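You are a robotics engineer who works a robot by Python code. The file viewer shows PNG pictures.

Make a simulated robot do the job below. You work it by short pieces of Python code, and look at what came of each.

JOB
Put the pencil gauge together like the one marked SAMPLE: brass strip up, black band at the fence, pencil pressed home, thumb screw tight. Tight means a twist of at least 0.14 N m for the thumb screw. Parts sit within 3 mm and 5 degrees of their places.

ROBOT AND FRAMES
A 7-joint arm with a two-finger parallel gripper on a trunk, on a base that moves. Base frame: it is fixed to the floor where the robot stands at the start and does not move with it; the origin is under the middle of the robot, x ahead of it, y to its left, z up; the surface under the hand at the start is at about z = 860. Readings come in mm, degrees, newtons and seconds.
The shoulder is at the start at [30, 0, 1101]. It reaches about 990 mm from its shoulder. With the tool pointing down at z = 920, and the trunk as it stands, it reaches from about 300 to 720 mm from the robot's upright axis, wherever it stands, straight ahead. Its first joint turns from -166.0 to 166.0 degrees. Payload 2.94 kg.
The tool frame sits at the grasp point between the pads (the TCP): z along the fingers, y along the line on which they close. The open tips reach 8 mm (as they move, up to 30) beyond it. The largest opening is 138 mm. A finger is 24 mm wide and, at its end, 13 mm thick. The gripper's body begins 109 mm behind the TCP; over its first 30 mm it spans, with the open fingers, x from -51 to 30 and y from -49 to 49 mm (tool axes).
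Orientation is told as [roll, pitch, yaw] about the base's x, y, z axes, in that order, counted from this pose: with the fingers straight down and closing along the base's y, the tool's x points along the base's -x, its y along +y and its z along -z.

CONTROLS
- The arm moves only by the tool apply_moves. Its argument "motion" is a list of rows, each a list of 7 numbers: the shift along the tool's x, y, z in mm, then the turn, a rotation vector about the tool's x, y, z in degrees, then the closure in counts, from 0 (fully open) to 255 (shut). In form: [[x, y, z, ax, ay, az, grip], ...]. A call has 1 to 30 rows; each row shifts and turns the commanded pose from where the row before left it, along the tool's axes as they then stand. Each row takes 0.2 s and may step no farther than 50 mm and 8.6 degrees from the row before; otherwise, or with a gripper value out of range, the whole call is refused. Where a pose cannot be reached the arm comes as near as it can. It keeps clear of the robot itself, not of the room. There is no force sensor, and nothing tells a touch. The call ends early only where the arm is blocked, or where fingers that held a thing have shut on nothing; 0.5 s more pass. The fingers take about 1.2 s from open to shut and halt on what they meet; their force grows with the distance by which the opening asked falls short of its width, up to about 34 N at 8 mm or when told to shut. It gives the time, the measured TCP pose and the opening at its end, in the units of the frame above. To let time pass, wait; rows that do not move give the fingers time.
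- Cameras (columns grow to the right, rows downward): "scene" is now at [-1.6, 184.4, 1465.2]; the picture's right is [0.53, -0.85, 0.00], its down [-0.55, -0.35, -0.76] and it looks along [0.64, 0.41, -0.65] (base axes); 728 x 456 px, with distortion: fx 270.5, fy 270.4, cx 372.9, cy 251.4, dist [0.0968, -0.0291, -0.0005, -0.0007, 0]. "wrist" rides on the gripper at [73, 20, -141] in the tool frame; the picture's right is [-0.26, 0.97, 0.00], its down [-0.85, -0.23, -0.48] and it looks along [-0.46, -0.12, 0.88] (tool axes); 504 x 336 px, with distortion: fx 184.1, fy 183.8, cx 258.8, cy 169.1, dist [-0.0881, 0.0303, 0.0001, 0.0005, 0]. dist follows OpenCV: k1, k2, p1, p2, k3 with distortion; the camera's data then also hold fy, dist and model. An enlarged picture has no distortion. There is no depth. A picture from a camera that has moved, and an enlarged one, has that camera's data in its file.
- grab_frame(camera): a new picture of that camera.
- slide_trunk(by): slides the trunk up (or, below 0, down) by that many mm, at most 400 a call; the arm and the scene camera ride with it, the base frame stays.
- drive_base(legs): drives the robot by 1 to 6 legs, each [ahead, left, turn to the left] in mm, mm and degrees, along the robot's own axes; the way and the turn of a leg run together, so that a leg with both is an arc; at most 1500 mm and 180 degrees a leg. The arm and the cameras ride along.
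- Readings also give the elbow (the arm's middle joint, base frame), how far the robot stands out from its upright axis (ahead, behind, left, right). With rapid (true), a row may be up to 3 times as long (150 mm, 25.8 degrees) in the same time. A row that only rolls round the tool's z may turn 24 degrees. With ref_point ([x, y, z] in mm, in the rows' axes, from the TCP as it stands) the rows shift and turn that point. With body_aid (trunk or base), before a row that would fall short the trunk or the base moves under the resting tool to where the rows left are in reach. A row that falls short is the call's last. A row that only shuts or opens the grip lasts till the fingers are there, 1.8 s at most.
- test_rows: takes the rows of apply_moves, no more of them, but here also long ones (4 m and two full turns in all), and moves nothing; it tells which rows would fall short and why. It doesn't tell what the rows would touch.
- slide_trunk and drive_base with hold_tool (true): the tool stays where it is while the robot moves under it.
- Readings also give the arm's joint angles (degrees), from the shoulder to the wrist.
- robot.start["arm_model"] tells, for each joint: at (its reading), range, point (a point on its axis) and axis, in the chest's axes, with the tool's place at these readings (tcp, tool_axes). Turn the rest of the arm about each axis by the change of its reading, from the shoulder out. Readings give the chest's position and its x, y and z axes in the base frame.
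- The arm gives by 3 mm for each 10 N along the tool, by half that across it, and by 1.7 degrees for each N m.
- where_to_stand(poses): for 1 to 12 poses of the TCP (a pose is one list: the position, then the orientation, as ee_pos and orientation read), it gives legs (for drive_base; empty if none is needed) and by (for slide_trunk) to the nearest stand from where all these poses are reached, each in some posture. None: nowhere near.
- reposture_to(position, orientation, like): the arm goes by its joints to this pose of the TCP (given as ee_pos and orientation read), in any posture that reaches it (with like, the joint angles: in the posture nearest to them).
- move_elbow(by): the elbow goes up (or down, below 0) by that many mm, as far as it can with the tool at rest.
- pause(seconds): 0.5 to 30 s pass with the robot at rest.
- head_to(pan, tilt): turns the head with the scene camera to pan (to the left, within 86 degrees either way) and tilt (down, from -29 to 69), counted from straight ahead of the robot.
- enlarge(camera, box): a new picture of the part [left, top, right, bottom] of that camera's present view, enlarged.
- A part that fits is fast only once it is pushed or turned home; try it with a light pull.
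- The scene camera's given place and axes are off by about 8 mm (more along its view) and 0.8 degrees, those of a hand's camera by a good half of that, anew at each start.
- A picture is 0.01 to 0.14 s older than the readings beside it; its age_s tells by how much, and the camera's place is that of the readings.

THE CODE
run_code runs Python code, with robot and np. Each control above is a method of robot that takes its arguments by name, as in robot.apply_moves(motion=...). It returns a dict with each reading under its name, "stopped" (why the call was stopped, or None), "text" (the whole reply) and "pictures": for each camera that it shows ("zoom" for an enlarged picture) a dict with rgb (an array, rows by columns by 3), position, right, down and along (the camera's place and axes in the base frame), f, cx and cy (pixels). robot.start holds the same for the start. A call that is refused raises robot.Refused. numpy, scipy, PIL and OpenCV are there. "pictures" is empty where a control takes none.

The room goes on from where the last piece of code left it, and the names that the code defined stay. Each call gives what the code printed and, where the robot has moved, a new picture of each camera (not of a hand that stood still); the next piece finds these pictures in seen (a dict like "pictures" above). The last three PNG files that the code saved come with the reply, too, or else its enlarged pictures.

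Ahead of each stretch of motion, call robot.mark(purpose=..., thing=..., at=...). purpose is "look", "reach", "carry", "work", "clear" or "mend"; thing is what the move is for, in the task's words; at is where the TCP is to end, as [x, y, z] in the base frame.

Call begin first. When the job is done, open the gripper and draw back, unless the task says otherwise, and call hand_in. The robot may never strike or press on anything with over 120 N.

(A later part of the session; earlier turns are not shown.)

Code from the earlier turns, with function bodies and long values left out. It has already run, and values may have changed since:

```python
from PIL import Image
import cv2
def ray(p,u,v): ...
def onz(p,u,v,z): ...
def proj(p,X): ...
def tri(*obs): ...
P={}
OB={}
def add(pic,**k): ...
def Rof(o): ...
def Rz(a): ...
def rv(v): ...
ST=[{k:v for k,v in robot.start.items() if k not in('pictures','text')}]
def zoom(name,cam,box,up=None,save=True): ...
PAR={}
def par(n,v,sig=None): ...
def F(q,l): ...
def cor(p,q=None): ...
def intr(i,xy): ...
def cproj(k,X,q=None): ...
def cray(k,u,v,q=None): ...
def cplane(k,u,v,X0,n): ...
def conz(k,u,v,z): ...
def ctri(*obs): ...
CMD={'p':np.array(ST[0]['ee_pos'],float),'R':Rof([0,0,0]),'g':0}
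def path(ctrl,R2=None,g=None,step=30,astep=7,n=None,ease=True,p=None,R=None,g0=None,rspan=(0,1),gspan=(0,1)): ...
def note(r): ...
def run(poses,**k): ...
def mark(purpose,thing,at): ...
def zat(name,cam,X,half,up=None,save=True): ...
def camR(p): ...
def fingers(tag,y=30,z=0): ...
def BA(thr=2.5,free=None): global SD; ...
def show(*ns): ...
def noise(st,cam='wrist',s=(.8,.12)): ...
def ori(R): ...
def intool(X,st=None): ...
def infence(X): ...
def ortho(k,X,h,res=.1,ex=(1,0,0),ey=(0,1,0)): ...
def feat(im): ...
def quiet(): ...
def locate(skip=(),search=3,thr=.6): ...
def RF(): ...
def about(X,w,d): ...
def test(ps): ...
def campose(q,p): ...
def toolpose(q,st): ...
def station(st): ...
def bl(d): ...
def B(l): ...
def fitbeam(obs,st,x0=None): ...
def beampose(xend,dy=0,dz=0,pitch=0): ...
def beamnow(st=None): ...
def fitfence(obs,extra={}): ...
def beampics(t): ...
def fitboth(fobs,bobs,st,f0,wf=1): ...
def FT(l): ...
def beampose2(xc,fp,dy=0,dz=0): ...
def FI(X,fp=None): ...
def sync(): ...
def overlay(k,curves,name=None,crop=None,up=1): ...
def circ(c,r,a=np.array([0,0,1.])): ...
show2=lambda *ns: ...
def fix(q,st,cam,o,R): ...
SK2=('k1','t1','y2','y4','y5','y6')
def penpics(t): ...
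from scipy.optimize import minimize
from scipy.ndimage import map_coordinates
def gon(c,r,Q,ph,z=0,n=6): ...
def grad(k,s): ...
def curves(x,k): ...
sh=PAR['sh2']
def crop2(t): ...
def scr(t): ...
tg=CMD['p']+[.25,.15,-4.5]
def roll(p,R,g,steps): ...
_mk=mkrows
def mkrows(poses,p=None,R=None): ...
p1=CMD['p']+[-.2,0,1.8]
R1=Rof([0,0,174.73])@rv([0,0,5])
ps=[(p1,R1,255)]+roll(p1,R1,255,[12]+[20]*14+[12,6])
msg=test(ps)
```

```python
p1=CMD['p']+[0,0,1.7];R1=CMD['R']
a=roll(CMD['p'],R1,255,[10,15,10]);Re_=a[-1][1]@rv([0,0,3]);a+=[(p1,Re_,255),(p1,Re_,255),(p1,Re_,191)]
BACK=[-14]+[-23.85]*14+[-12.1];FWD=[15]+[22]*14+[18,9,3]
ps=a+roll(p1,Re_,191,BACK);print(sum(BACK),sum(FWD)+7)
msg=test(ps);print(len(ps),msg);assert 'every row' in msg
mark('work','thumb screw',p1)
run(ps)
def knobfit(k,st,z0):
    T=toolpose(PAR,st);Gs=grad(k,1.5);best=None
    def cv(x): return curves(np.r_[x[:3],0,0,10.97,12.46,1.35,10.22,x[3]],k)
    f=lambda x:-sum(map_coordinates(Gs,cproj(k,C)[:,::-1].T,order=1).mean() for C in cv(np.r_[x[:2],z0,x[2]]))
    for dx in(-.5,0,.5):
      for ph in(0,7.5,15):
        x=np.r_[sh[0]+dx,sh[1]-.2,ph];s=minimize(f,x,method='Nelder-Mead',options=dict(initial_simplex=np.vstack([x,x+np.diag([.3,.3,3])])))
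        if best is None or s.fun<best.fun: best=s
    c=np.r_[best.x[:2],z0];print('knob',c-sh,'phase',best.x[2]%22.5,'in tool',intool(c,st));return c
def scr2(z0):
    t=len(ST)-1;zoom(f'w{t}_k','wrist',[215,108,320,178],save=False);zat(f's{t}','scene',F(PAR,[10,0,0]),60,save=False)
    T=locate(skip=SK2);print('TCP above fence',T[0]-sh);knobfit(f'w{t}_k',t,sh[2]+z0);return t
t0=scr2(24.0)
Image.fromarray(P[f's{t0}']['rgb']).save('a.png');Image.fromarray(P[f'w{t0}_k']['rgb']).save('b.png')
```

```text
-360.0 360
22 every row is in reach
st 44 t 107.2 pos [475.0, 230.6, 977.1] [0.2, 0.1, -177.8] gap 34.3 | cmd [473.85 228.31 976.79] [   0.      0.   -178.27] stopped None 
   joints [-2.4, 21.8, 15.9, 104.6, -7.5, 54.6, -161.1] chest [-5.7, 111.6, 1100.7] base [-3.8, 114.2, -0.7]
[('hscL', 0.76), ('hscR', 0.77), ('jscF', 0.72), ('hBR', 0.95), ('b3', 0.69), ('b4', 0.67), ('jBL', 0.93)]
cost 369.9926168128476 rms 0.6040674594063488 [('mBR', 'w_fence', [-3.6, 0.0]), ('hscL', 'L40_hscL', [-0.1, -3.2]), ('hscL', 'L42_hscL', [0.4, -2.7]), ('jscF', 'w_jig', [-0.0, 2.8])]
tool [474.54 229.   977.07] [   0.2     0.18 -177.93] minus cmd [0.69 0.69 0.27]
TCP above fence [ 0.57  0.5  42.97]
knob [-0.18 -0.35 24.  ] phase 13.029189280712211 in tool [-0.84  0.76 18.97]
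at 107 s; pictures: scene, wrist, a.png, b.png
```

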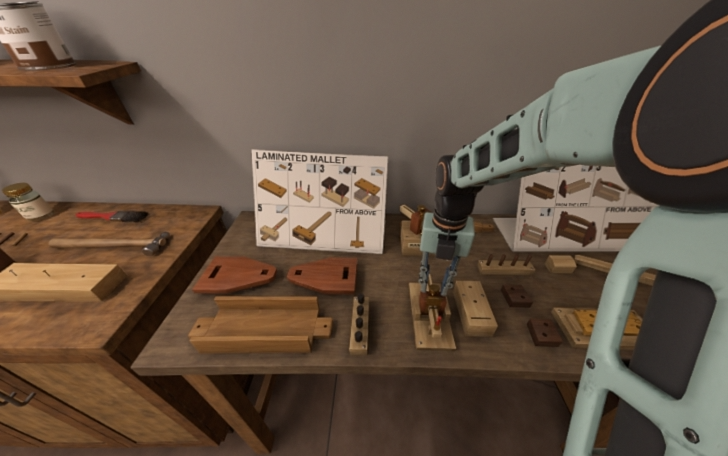

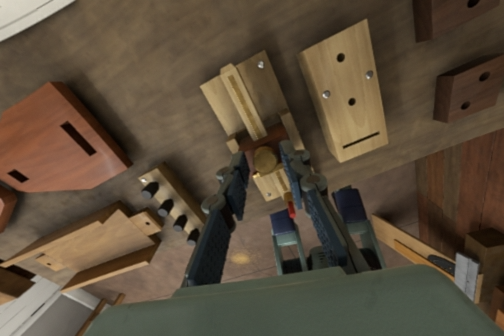

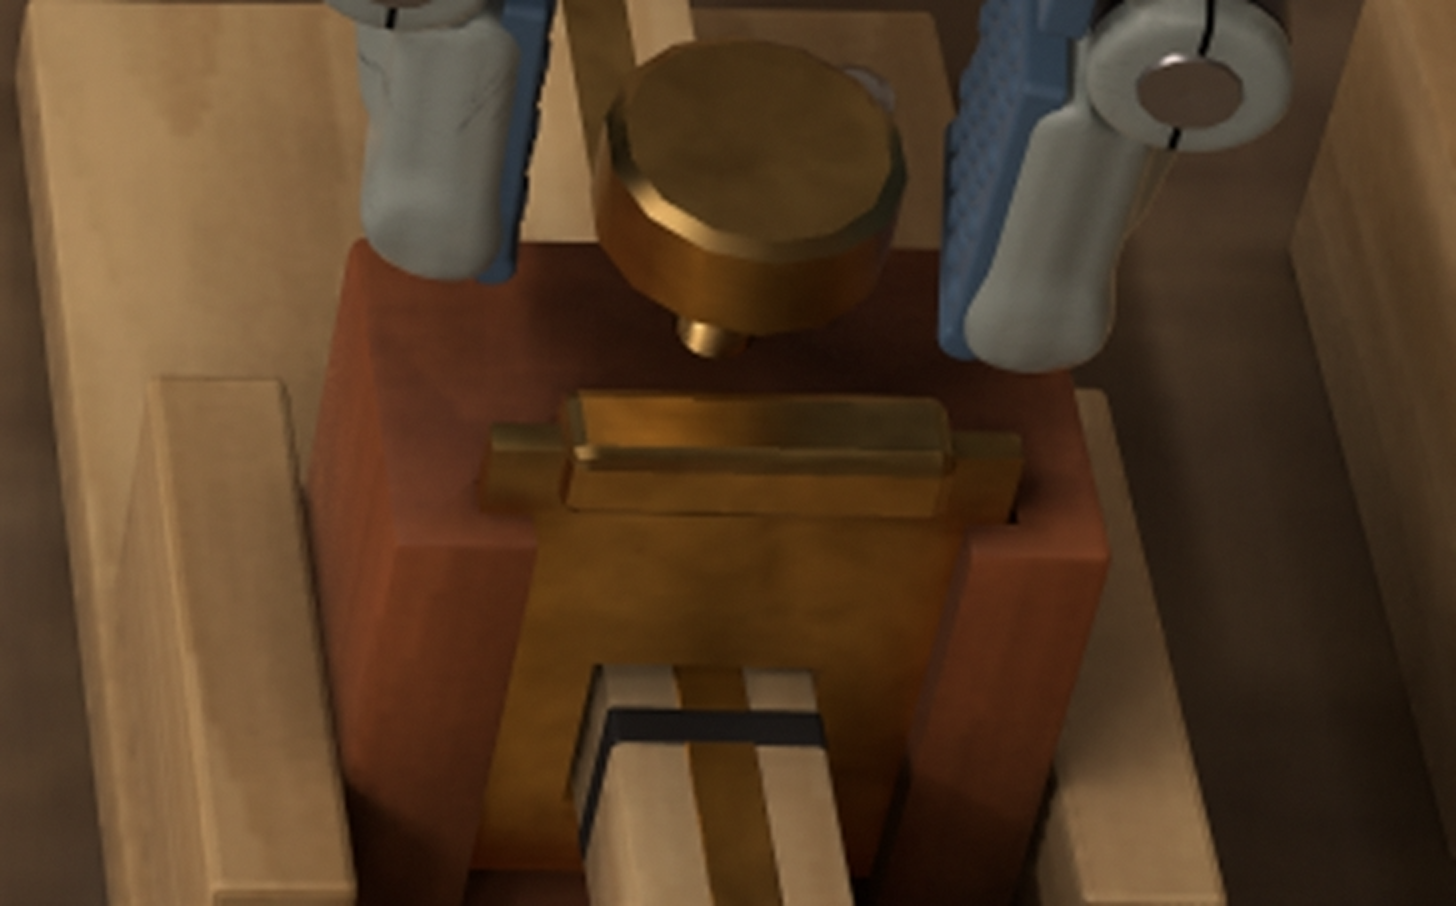

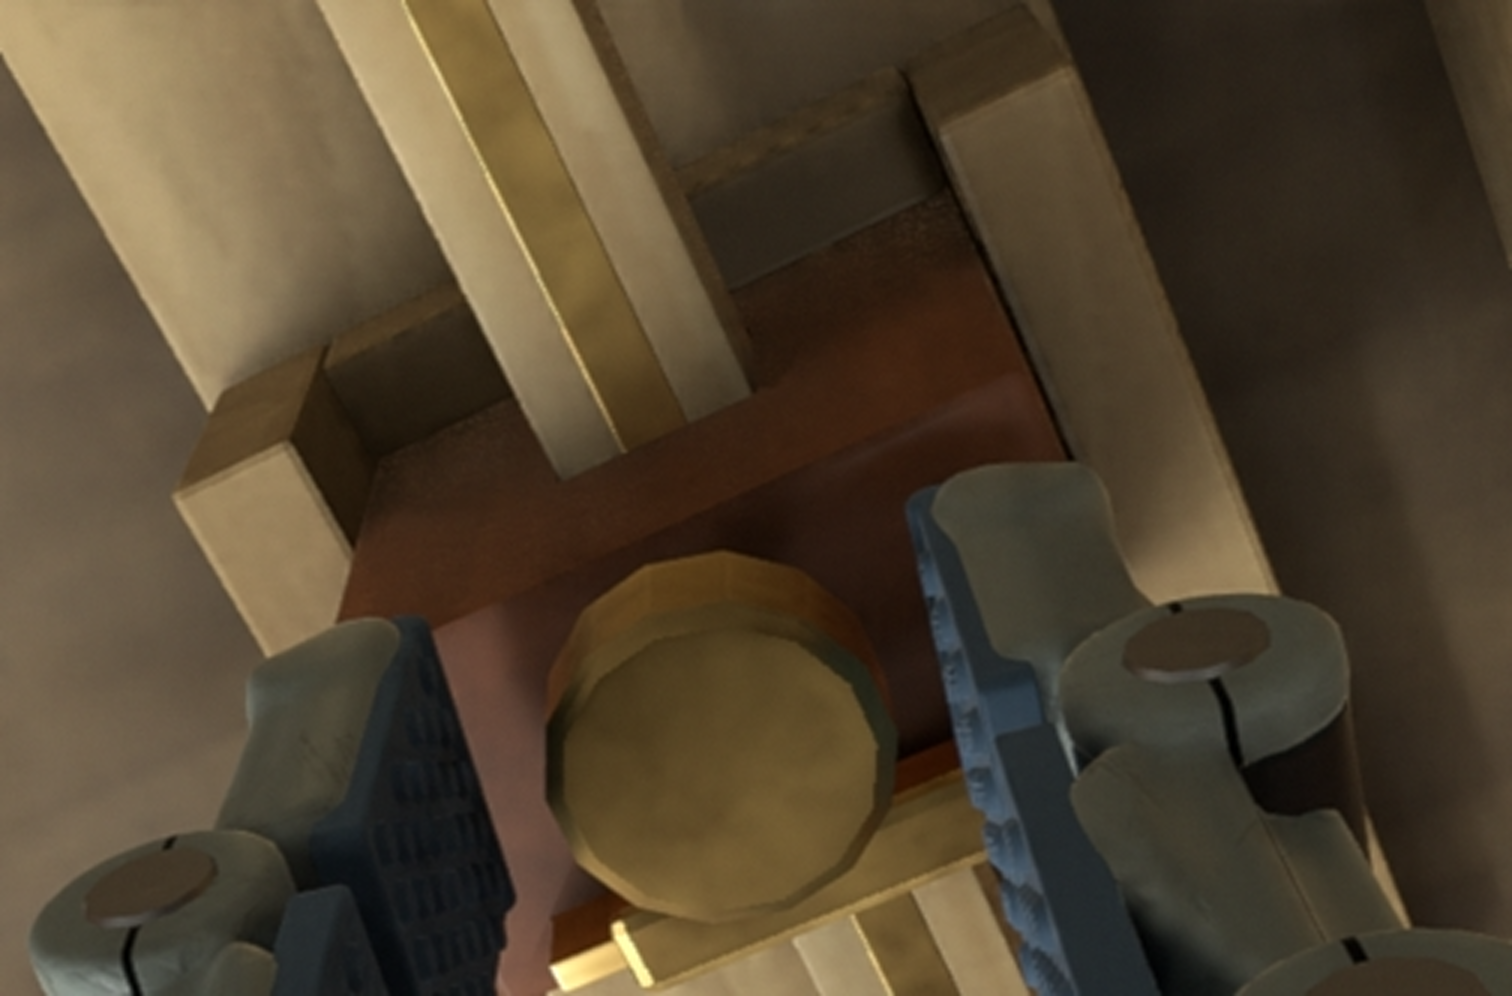

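```python
def stroke(dxy,g=217,down=1.0,steps=FWD):
    p=CMD['p']+[*dxy,0];R=CMD['R'];p1=p-[0,0,down];R1=R@rv([0,0,7])
    ps=[(p,R,CMD['g']),(p,R,g),(p,R,g),(p1,R1,g)]+roll(p1,R1,g,steps)
    msg=test(ps);assert 'every row' in msg,msg
    mark('work','thumb screw',p1);run(ps)
def back():
    p=CMD['p'].copy();R=CMD['R'];ps=[(p,R,191)]+roll(p,R,191,BACK)
    msg=test(ps);assert 'every row' in msg,msg
    mark('work','thumb screw',p);run(ps)
def cmpk(*ts):
    ims=[]
    for t in ts:
        a=P[f'w{t}_k']['rgb'][480:960,490:950].astype(float);ims.append(np.clip(a/a[200:380,130:310].mean()*110,0,255).astype(np.uint8))
    Image.fromarray(cv2.resize(np.hstack(ims),None,fx=1.5,fy=1.5,interpolation=cv2.INTER_CUBIC)).save('cmp.png')
stroke([-.55,-.65]);t1=scr2(23.0);cmpk(t0,t1)
```

```text
st 45 t 112.0 pos [474.3, 227.9, 976.3] [0.1, 0.1, -178.0] gap 24.8 | cmd [473.3  227.66 975.79] [   0.      0.   -178.27] stopped None 
   joints [-59.0, 32.7, -57.8, 104.7, 31.6, 60.6, 166.5] chest [-5.7, 111.4, 1100.4] base [-3.8, 114.2, -0.7]
[('hscL', 0.75), ('hscR', 0.76), ('jscF', 0.71), ('jFR', 0.61), ('hBR', 0.95), ('b3', 0.71), ('b4', 0.68), ('jBL', 0.93)]
cost 445.1668453813794 rms 0.9843388739242982 [('mBR', 'w_fence', [-3.6, 0.0]), ('hscL', 'L40_hscL', [-0.1, -3.2]), ('hscL', 'L42_hscL', [0.4, -2.7]), ('hBR', 'L45_hBR', [-0.2, 3.2]), ('jscF', 'w_jig', [-0.0, 2.8]), ('jFR', 'L45_jFR', [-19.9, -21.9])]
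tool [473.62 227.62 975.86] [  -0.03    0.06 -178.  ] minus cmd [ 0.32 -0.03  0.06]
TCP above fence [-0.35 -0.88 41.76]
knob [-0.37 -0.87 23.  ] phase 19.227719960531054 in tool [-0.04  0.   18.76]
at 112 s; pictures: scene, wrist, cmp.png
```

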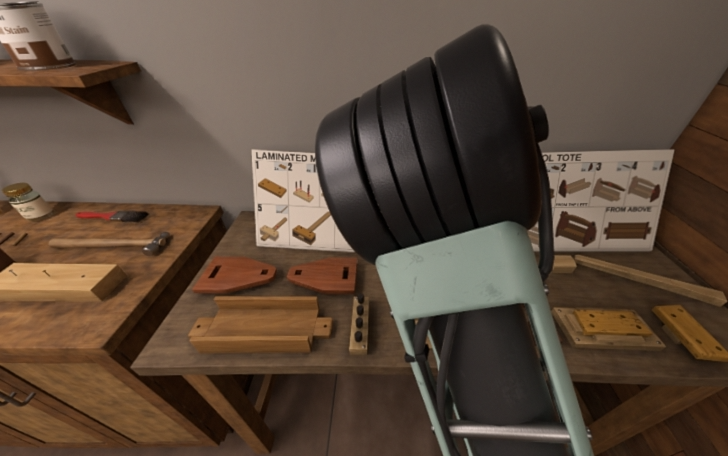

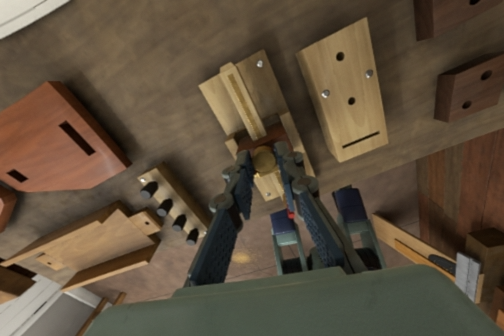

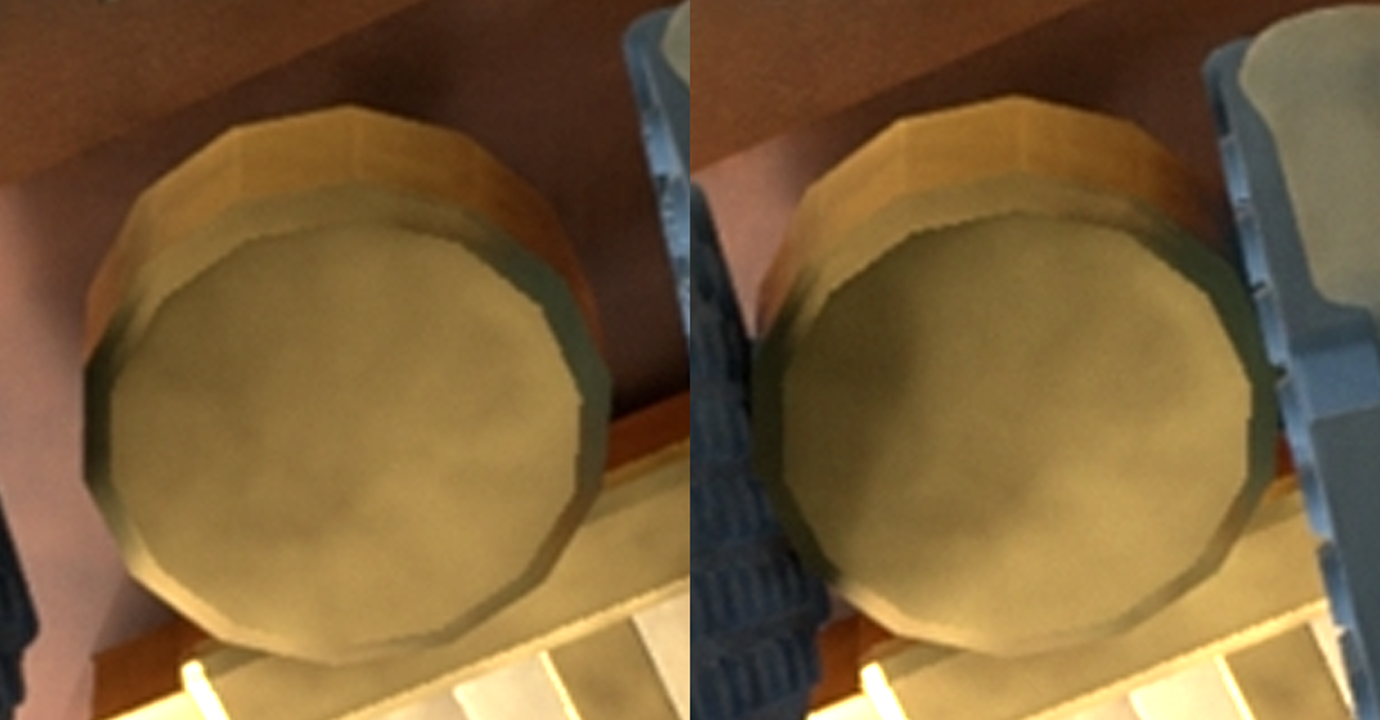

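```python
OB['jFR'].pop('L45_jFR');SK2=SK2+('jFR',)
back();t2=scr2(23.0)
c=knobfit(f'w{t2}_k',t2,sh[2]+23.0);T=toolpose(PAR,t2);d=((c+sh+[-.25,-.4,0])/2-T[0])[:2];print(d);assert np.abs(d).max()<1.5
stroke(d*.7);t3=scr2(22.0);cmpk(t2,t3)
Image.fromarray(P[f's{t2}']['rgb']).save('a.png')
```

```text
st 46 t 116.1 pos [474.7, 228.2, 976.1] [0.2, 0.3, -178.1] gap 34.9 | cmd [473.3  227.66 975.79] [   0.      0.   -178.27] stopped None 
   joints [-3.9, 21.6, 13.9, 104.9, -6.5, 54.1, -161.8] chest [-5.7, 111.3, 1100.9] base [-3.8, 114.2, -0.7]
[('hscL', 0.76), ('hscR', 0.76), ('jscF', 0.71), ('hBR', 0.95), ('b3', 0.69), ('b4', 0.66), ('jBL', 0.94)]
cost 391.4896218796215 rms 0.6193508777312354 [('mBR', 'w_fence', [-3.6, 0.0]), ('hscL', 'L40_hscL', [-0.1, -3.2]), ('hscL', 'L42_hscL', [0.4, -2.7]), ('hBR', 'L45_hBR', [-0.2, 3.2]), ('jscF', 'w_jig', [-0.0, 2.8])]
tool [474.02 227.62 975.79] [   0.08    0.31 -178.07] minus cmd [ 0.72 -0.03 -0.  ]
TCP above fence [ 0.05 -0.88 41.69]
knob [-0.5  -0.85 23.  ] phase 13.97030375911649 in tool [-0.65 -0.07 18.69]
knob [-0.5  -0.85 23.  ] phase 13.97030375911649 in tool [-0.65 -0.07 18.69]
[-0.43  0.25]
st 47 t 121.1 pos [472.9, 228.7, 973.7] [0.2, 0.2, -178.1] gap 24.8 | cmd [473.01 227.83 974.79] [   0.      0.   -178.27] stopped None 
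   joints [-59.9, 33.3, -58.9, 104.9, 32.4, 60.6, 166.0] chest [-6.4, 112.6, 1101.0] base [-3.8, 114.2, -0.7]
[('hscL', 0.76), ('hscR', 0.75), ('jscF', 0.71), ('hBR', 0.95), ('b3', 0.69), ('b4', 0.66), ('jBL', 0.94)]
cost 401.4117445876015 rms 0.6272748775920424 [('mBR', 'w_fence', [-3.6, 0.0]), ('hscL', 'L40_hscL', [-0.1, -3.2]), ('hscL', 'L42_hscL', [0.4, -2.7]), ('hscL', 'L47_hscL', [-0.1, -2.5]), ('hBR', 'L45_hBR', [-0.2, 3.2]), ('jscF', 'w_jig', [-0.0, 2.8])]
tool [473.4  228.32 974.73] [   0.14    0.18 -178.11] minus cmd [ 0.39  0.49 -0.07]
TCP above fence [-0.58 -0.18 40.63]
knob [-0.71 -0.22 22.  ] phase 18.529508396092282 in tool [-0.2  -0.   18.63]
at 121 s; pictures: scene, wrist, cmp.png, a.png
```

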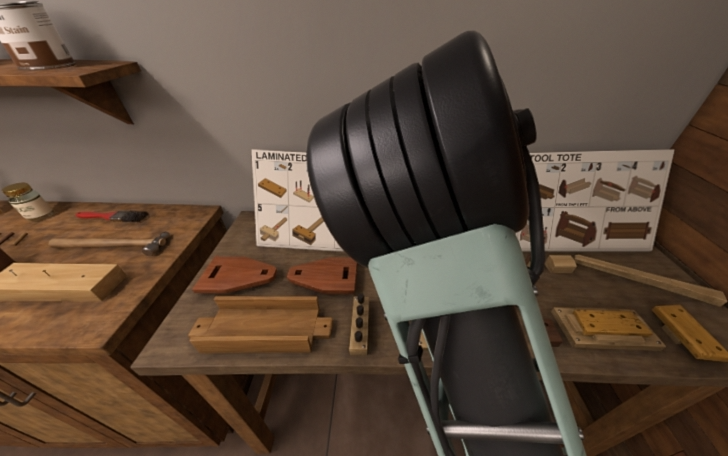

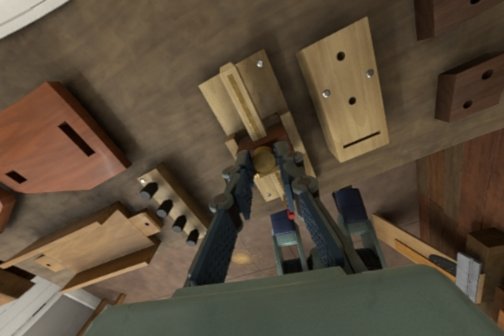

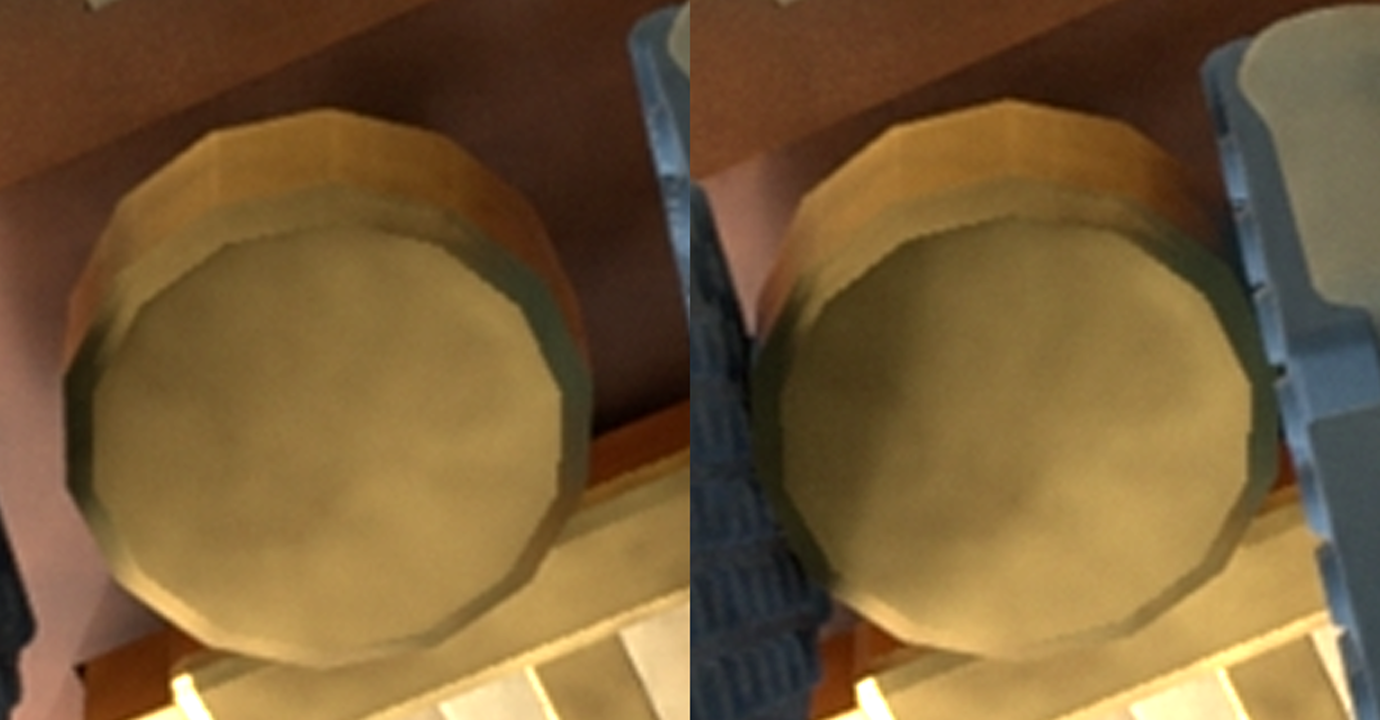

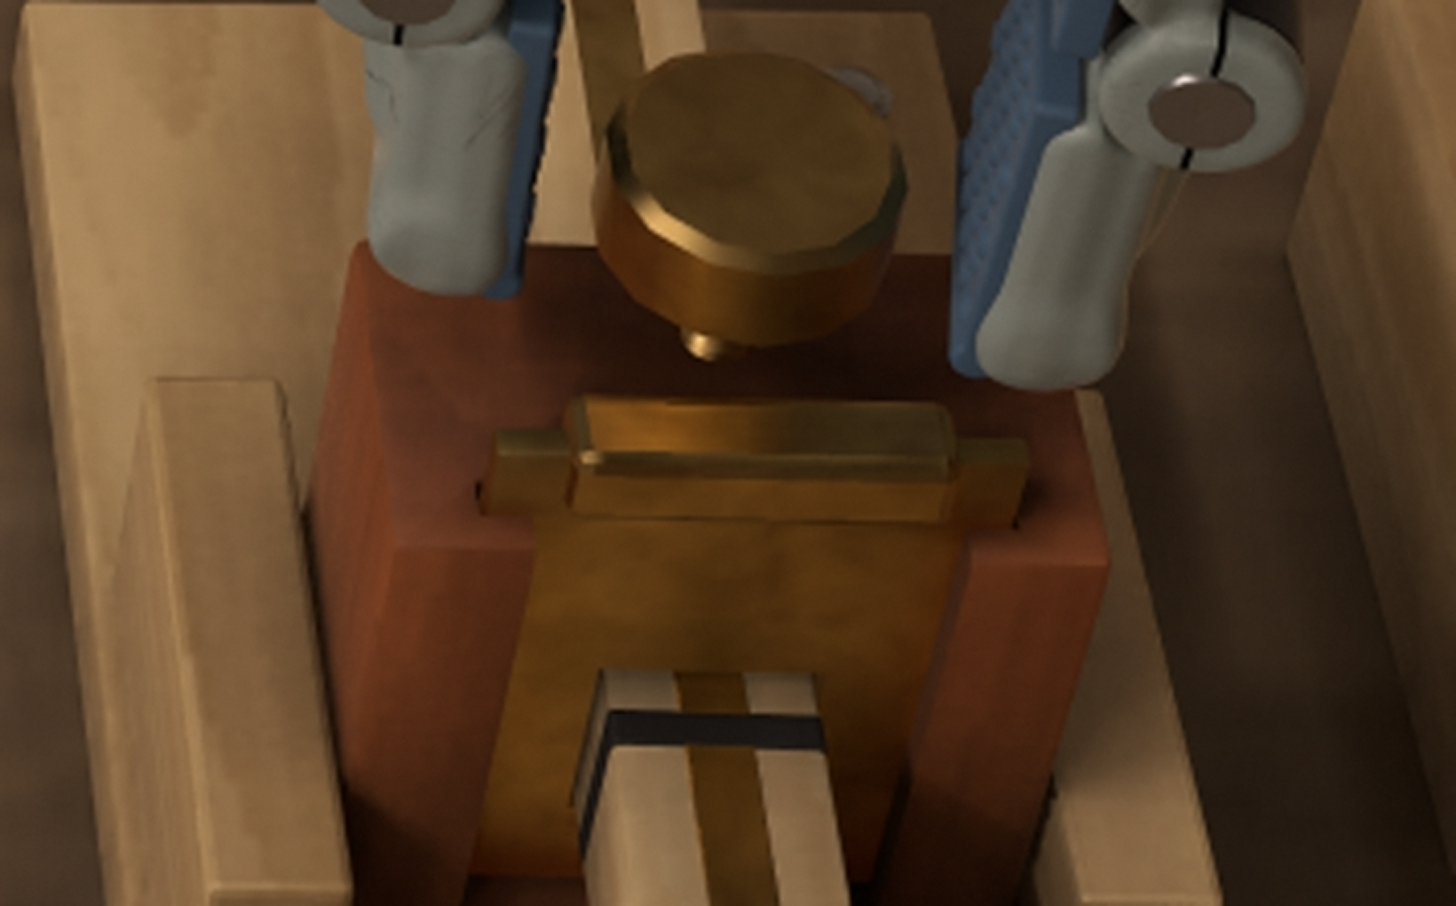

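```python
CMD_up=.7
def back(up=0):
    p=CMD['p'].copy();R=CMD['R'];p1=p+[0,0,up];R1=R@rv([0,0,-7]);ps=[(p,R,191),(p1,R1,191)]+roll(p1,R1,191,[-17]+[-23.2]*14+[-11.2])
    msg=test(ps);assert 'every row' in msg,msg
    mark('work','thumb screw',p1);run(ps)
back(.7);t4=scr2(22.0)
c=knobfit(f'w{t4}_k',t4,sh[2]+22.0);T=toolpose(PAR,t4);d=((c+sh+[-.25,-.4,0])/2-T[0])[:2];print(d);assert np.abs(d).max()<1.5 and T[0][2]-sh[2]>40.6
stroke(d*.7);t5=scr2(21.0);cmpk(t4,t5)
Image.fromarray(P[f's{t4}']['rgb']).save('a.png')
```

```text
st 48 t 125.6 pos [474.8, 228.8, 975.1] [0.2, -0.1, -177.9] gap 34.9 | cmd [473.01 227.83 975.49] [   0.      0.   -178.27] stopped None 
   joints [-2.9, 21.8, 15.1, 104.6, -7.0, 54.6, -161.6] chest [-6.3, 112.6, 1100.7] base [-3.8, 114.2, -0.7]
[('hscL', 0.75), ('hscR', 0.76), ('jscF', 0.71), ('hBR', 0.95), ('b3', 0.7), ('b4', 0.66), ('jBL', 0.93)]
cost 411.8651273182897 rms 0.6339885593078006 [('mBR', 'w_fence', [-3.6, 0.0]), ('hscL', 'L40_hscL', [-0.1, -3.2]), ('hscL', 'L42_hscL', [0.4, -2.7]), ('hscL', 'L47_hscL', [-0.1, -2.5]), ('hBR', 'L45_hBR', [-0.2, 3.2]), ('hBR', 'L48_hBR', [0.0, 2.6]), ('jscF', 'w_jig', [-0.0, 2.8])]
tool [473.47 228.3  975.55] [   0.12    0.01 -177.96] minus cmd [0.47 0.47 0.06]
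TCP above fence [-0.5  -0.2  41.46]
knob [-0.46 -0.61 22.  ] phase 16.203471407088585 in tool [ 0.02  0.37 19.46]
knob [-0.46 -0.61 22.  ] phase 16.203471407088585 in tool [ 0.02  0.37 19.46]
[ 0.14 -0.31]
st 49 t 130.4 pos [474.6, 228.8, 974.3] [0.2, -0.1, -178.2] gap 24.3 | cmd [473.11 227.62 974.49] [   0.      0.   -178.27] stopped None 
   joints [-59.3, 33.2, -58.4, 104.7, 32.2, 60.8, 166.2] chest [-6.4, 112.7, 1101.1] base [-3.8, 114.2, -0.7]
[('hscL', 0.75), ('hscR', 0.75), ('jscF', 0.72), ('hBR', 0.95), ('b3', 0.69), ('b4', 0.67), ('jBL', 0.93)]
cost 422.7694613518553 rms 0.6402952595993993 [('mBR', 'w_fence', [-3.6, 0.0]), ('hscL', 'L40_hscL', [-0.1, -3.2]), ('hscL', 'L42_hscL', [0.4, -2.7]), ('hscL', 'L47_hscL', [-0.1, -2.5]), ('hscL', 'L49_hscL', [0.2, -2.7]), ('hBR', 'L45_hBR', [-0.2, 3.2]), ('hBR', 'L48_hBR', [0.0, 2.6]), ('hBR', 'L49_hBR', [0.3, 2.6]), ('jscF', 'w_jig', [-0.0, 2.8])]
tool [473.36 227.8  974.45] [   0.05   -0.06 -178.1 ] minus cmd [ 0.25  0.19 -0.04]
TCP above fence [-0.62 -0.7  40.35]
knob [ 0.23 -0.7  21.  ] phase 19.447238825505927 in tool [ 0.87  0.02 19.35]
at 130 s; pictures: scene, wrist, cmp.png, a.png
```

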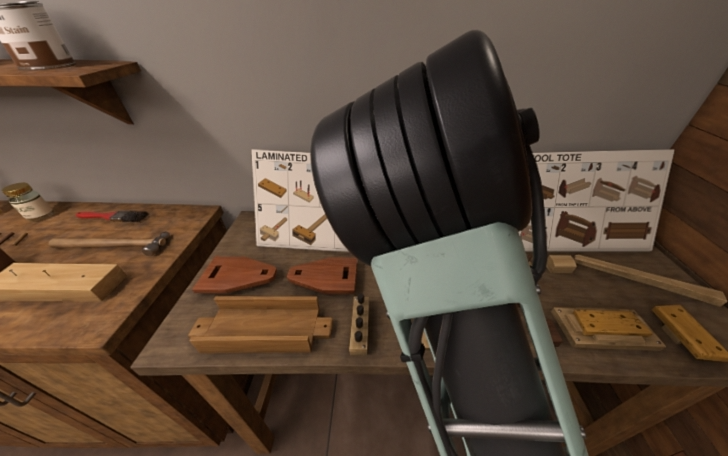

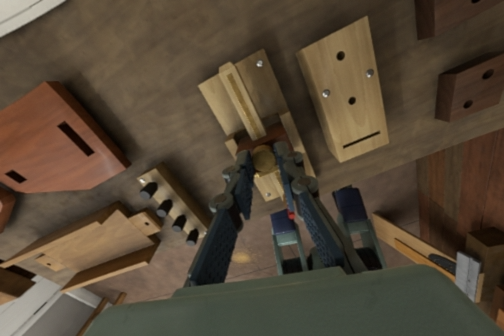

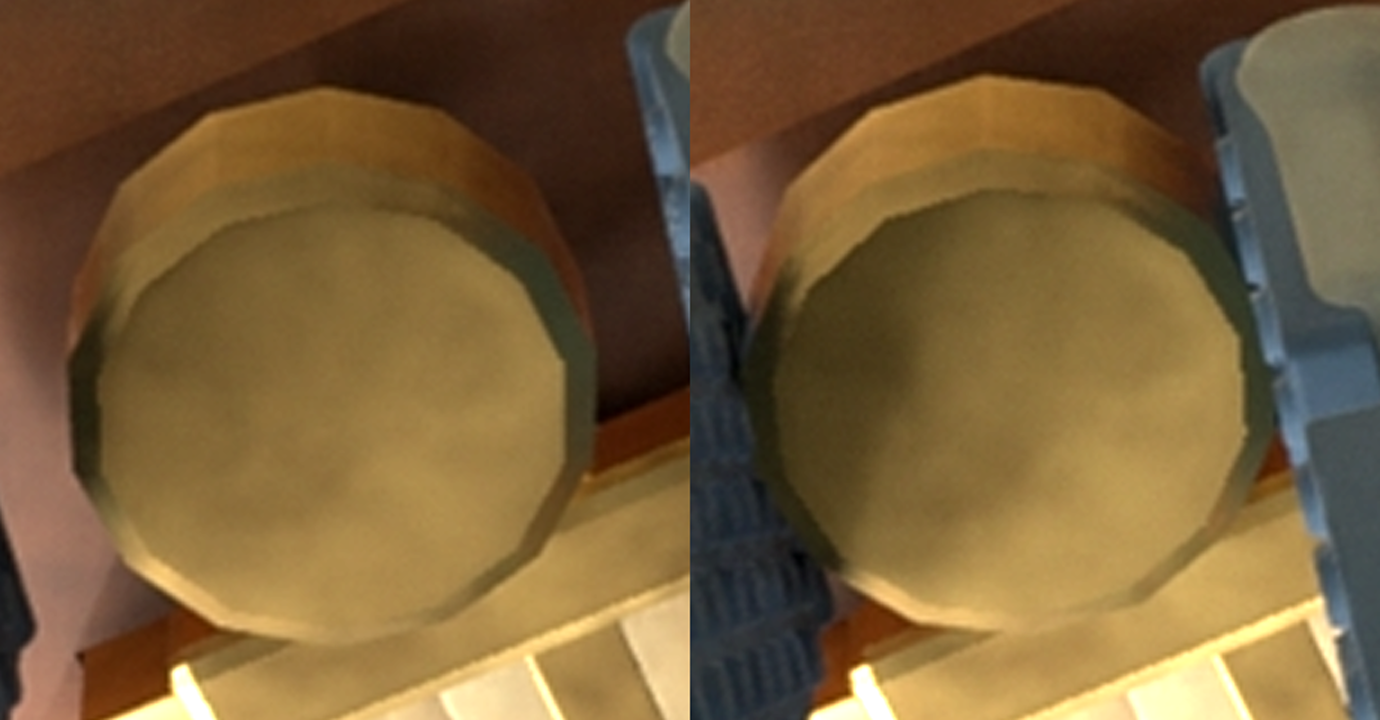

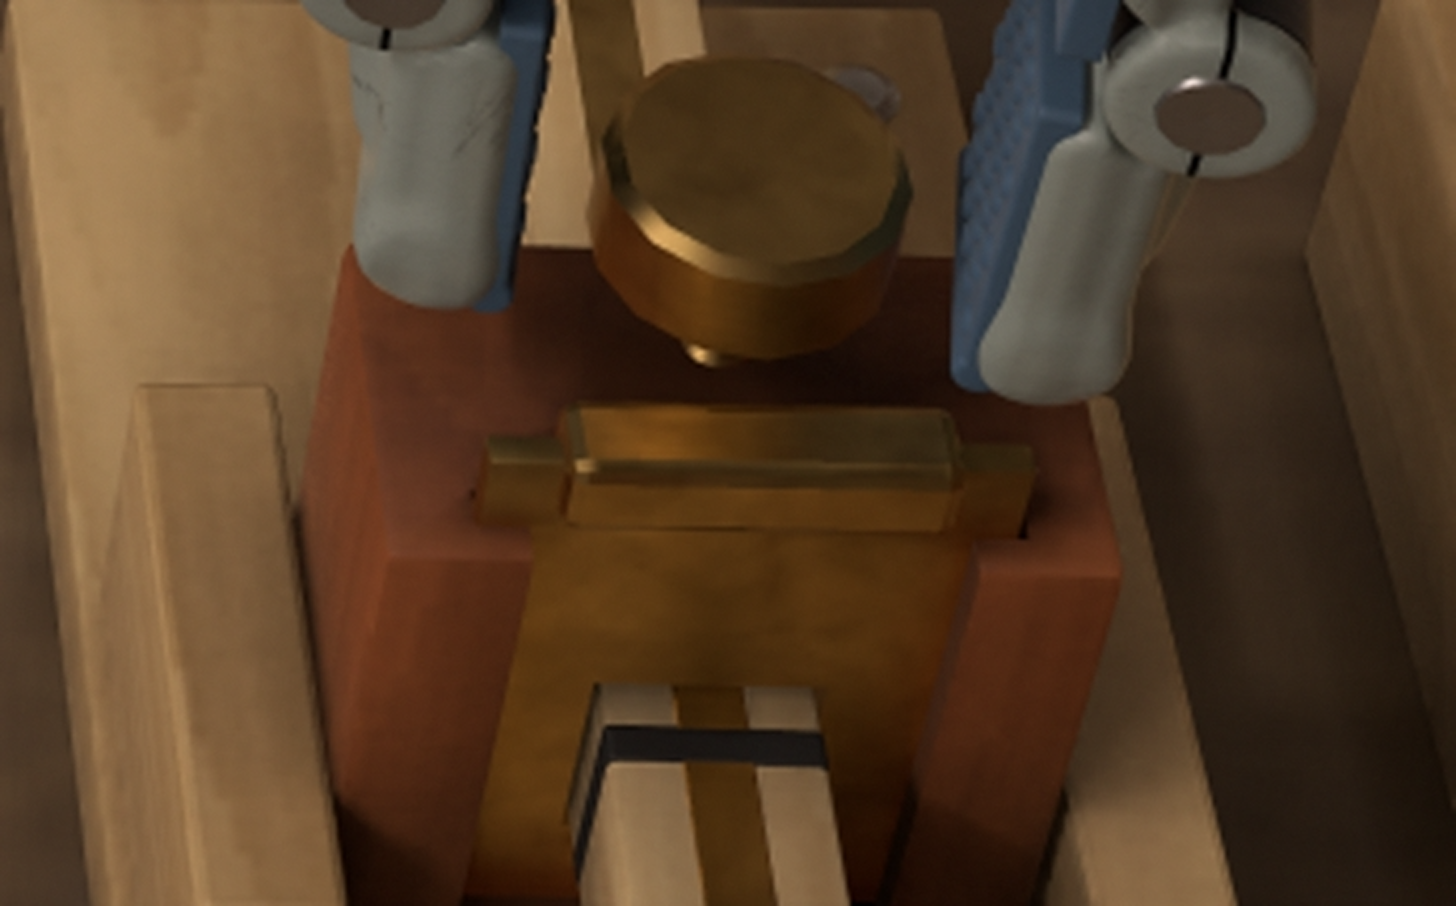

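```python
import inspect
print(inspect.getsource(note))
print(type(ST[-1]), ST[-1].keys() if isinstance(ST[-1],dict) else len(ST[-1]))
for i in range(38,len(ST)):
    s=ST[i]
    try:
        print(i, s)
    except Exception as e: print(e)
zoom('wnow','wrist',[195,95,340,192])
```

```text
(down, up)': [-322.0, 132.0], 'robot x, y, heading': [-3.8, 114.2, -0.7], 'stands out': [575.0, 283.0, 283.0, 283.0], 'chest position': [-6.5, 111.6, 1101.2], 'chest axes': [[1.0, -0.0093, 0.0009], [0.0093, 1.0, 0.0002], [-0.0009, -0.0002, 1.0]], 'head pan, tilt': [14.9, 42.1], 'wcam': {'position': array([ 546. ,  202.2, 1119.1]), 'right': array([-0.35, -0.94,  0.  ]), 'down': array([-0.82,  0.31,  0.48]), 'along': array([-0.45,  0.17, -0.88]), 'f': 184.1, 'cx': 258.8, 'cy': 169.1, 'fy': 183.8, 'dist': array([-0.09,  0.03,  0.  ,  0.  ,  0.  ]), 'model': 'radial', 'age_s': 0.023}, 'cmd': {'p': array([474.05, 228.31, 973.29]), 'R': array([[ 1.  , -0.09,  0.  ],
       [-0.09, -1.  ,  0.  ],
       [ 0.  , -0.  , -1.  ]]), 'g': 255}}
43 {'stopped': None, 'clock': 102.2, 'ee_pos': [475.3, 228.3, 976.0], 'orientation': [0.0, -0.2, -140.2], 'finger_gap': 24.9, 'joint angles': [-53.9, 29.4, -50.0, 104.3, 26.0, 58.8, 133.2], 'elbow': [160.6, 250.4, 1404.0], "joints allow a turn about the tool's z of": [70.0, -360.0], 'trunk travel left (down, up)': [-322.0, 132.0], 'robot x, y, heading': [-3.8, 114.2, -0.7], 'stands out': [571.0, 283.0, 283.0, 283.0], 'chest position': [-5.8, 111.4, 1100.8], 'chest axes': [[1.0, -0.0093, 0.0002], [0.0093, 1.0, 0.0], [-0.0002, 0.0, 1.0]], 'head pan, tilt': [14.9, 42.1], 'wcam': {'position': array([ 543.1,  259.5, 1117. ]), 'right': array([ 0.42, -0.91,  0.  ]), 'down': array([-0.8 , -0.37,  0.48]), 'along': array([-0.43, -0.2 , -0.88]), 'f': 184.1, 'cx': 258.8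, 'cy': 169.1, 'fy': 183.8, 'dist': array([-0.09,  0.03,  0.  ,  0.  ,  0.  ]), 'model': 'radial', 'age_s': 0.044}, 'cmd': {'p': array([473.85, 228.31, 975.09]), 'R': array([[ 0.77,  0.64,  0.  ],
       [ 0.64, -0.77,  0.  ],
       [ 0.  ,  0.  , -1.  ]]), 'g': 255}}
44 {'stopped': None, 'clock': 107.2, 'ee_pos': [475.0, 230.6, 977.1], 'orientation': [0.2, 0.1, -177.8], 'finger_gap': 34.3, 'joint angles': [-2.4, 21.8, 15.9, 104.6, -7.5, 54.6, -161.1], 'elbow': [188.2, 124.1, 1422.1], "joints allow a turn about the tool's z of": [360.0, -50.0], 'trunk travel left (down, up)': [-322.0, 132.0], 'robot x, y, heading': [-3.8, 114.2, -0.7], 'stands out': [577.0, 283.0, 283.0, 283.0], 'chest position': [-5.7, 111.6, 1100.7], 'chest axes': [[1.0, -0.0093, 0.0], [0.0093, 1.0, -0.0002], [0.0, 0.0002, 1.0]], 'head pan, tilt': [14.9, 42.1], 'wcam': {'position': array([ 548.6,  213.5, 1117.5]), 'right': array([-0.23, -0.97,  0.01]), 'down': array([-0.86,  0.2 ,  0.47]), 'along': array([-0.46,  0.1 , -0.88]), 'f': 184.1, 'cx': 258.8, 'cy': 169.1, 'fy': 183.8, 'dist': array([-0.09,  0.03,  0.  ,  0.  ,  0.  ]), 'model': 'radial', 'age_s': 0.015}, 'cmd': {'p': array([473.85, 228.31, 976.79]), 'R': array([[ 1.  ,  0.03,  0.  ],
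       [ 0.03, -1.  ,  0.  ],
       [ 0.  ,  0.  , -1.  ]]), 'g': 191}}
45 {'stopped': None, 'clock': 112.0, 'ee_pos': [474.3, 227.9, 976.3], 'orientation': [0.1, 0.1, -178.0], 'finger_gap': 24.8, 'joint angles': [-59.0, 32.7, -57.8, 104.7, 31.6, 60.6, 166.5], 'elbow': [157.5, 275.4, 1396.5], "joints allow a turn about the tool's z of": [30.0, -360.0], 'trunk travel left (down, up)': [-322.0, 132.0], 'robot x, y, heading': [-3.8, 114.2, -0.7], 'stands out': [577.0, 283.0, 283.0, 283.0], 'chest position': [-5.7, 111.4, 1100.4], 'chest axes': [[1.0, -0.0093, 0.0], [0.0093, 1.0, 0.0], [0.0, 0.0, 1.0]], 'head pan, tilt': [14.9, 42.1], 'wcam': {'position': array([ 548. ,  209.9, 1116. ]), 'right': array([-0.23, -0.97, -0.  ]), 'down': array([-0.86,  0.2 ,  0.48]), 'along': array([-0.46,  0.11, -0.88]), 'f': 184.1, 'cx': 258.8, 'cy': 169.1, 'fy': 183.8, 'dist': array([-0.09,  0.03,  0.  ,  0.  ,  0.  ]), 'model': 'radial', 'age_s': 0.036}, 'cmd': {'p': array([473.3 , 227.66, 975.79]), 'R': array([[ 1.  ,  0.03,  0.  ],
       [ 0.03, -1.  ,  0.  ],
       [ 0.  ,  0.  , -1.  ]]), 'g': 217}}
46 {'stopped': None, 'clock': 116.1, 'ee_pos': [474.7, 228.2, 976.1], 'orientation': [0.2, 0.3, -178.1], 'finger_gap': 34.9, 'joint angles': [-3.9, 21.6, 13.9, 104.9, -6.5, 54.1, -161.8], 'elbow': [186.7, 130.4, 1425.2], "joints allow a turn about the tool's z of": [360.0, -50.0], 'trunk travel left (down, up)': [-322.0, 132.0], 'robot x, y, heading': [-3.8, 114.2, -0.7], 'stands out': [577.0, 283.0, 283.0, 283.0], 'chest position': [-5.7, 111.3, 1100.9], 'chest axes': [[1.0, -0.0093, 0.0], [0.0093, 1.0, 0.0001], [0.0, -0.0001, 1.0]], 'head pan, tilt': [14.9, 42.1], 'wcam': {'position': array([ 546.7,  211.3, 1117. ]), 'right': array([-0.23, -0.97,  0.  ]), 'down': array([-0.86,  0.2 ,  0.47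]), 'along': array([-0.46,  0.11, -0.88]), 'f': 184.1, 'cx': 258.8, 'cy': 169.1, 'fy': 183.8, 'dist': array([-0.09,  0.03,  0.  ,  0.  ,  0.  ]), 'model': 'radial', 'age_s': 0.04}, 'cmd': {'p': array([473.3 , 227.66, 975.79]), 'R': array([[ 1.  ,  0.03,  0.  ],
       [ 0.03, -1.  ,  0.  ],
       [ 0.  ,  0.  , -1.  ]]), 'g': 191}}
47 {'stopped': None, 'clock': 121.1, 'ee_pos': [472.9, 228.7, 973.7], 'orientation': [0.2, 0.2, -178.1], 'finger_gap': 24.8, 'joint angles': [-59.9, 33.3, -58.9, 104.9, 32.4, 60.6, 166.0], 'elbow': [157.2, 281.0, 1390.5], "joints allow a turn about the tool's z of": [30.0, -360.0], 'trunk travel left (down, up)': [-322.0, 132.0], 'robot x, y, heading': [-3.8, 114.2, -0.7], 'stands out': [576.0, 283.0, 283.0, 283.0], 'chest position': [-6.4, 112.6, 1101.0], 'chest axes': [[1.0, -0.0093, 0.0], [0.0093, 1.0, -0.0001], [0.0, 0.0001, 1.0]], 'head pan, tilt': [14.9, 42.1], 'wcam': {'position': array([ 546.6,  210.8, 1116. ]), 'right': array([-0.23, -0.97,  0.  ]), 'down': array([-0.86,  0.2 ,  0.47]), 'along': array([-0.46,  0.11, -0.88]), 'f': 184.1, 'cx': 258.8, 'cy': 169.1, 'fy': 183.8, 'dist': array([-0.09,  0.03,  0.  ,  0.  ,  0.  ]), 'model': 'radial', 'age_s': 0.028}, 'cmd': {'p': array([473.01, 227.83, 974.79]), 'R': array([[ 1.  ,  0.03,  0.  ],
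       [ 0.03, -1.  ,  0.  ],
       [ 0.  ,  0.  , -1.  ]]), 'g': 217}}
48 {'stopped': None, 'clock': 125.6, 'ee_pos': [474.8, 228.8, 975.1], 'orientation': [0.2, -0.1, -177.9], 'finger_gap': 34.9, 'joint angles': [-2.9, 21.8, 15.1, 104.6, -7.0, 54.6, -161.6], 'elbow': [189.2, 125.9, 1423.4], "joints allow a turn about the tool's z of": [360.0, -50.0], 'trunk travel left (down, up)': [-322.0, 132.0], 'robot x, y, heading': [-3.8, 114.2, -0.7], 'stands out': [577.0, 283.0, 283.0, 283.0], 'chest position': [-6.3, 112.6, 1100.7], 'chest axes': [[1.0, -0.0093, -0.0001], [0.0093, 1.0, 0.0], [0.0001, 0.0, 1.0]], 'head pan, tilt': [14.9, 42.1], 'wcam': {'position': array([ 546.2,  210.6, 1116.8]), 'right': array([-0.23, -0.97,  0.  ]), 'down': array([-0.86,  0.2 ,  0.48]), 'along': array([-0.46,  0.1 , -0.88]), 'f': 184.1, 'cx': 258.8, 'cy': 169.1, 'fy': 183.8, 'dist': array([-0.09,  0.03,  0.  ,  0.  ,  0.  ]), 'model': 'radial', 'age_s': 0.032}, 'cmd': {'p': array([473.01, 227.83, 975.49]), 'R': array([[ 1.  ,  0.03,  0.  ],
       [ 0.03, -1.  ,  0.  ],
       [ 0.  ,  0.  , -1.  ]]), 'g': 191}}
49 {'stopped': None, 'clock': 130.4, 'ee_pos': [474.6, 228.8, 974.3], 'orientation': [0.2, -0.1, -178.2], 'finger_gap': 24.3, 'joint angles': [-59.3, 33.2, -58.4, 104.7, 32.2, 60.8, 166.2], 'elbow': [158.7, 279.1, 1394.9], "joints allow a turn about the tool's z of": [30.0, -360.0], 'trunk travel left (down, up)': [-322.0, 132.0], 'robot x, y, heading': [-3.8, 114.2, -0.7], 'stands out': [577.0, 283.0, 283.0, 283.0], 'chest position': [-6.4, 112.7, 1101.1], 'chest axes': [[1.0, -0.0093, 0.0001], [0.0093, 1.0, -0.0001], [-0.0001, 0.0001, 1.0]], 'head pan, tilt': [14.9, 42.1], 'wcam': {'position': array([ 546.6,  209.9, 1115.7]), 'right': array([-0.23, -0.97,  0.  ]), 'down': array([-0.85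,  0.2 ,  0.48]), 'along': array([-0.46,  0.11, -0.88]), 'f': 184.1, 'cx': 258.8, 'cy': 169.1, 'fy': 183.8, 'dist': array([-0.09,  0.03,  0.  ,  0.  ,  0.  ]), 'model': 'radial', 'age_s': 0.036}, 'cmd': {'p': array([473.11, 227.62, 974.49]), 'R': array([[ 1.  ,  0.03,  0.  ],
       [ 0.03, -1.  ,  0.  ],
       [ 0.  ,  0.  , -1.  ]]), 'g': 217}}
at 130 s; pictures: wnow.png
```

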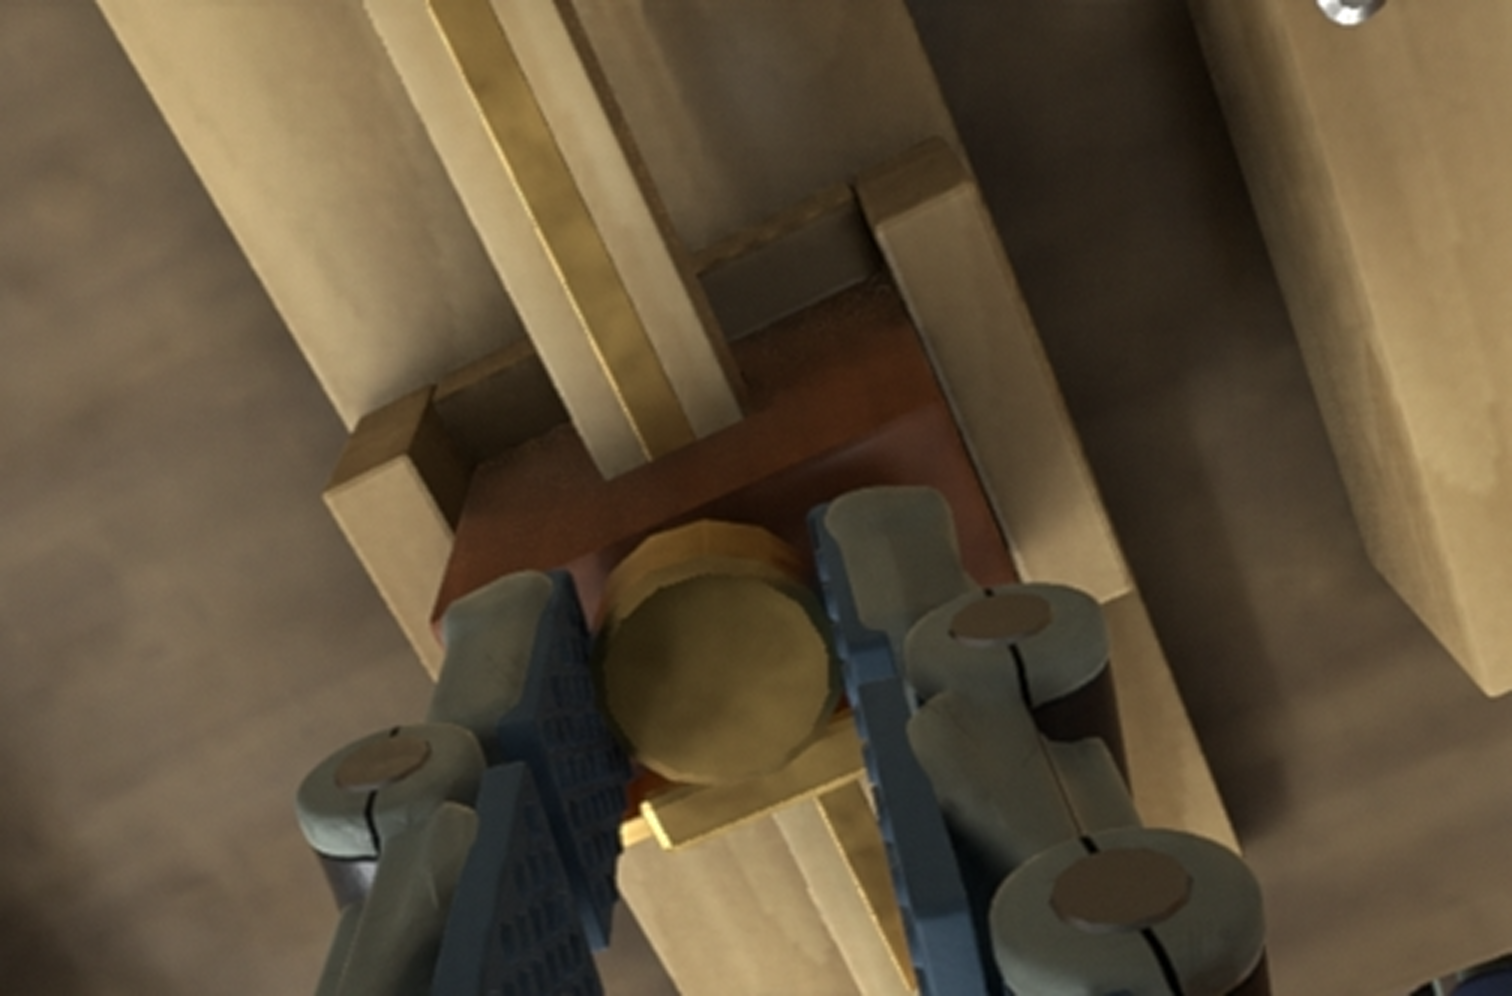

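```python
def avgzoom(name,box,n=6):
    acc=[]
    for i in range(n):
        p=zoom(name,'wrist',box,save=False);acc.append(p['rgb'].astype(float))
    P[name]['rgb']=np.clip(np.mean(acc,0),0,255).astype(np.uint8);return P[name]
avgzoom('w49_k',[215,108,320,178])
p=CMD['p'].copy();ps=roll(p,CMD['R'],217,[7,6])
msg=test(ps);print(msg)
if 'every row' in msg:
    mark('work','thumb screw',p);r=run(ps)
    t=len(ST)-1;print(t)
    avgzoom(f'w{t}_k',[215,108,320,178]);cmpk(49,t)
```

```text
every row is in reach
st 50 t 131.1 pos [474.5, 228.9, 974.3] [0.2, 0.1, 168.5] gap 24.3 | cmd [473.11 227.62 974.49] [  0.     0.   168.73] stopped None 
   joints [-64.7, 39.3, -68.2, 104.8, 40.3, 64.8, 173.0] chest [-6.3, 112.4, 1101.0] base [-3.8, 114.2, -0.7]
50
at 131 s; pictures: scene, wrist, cmp.png
```

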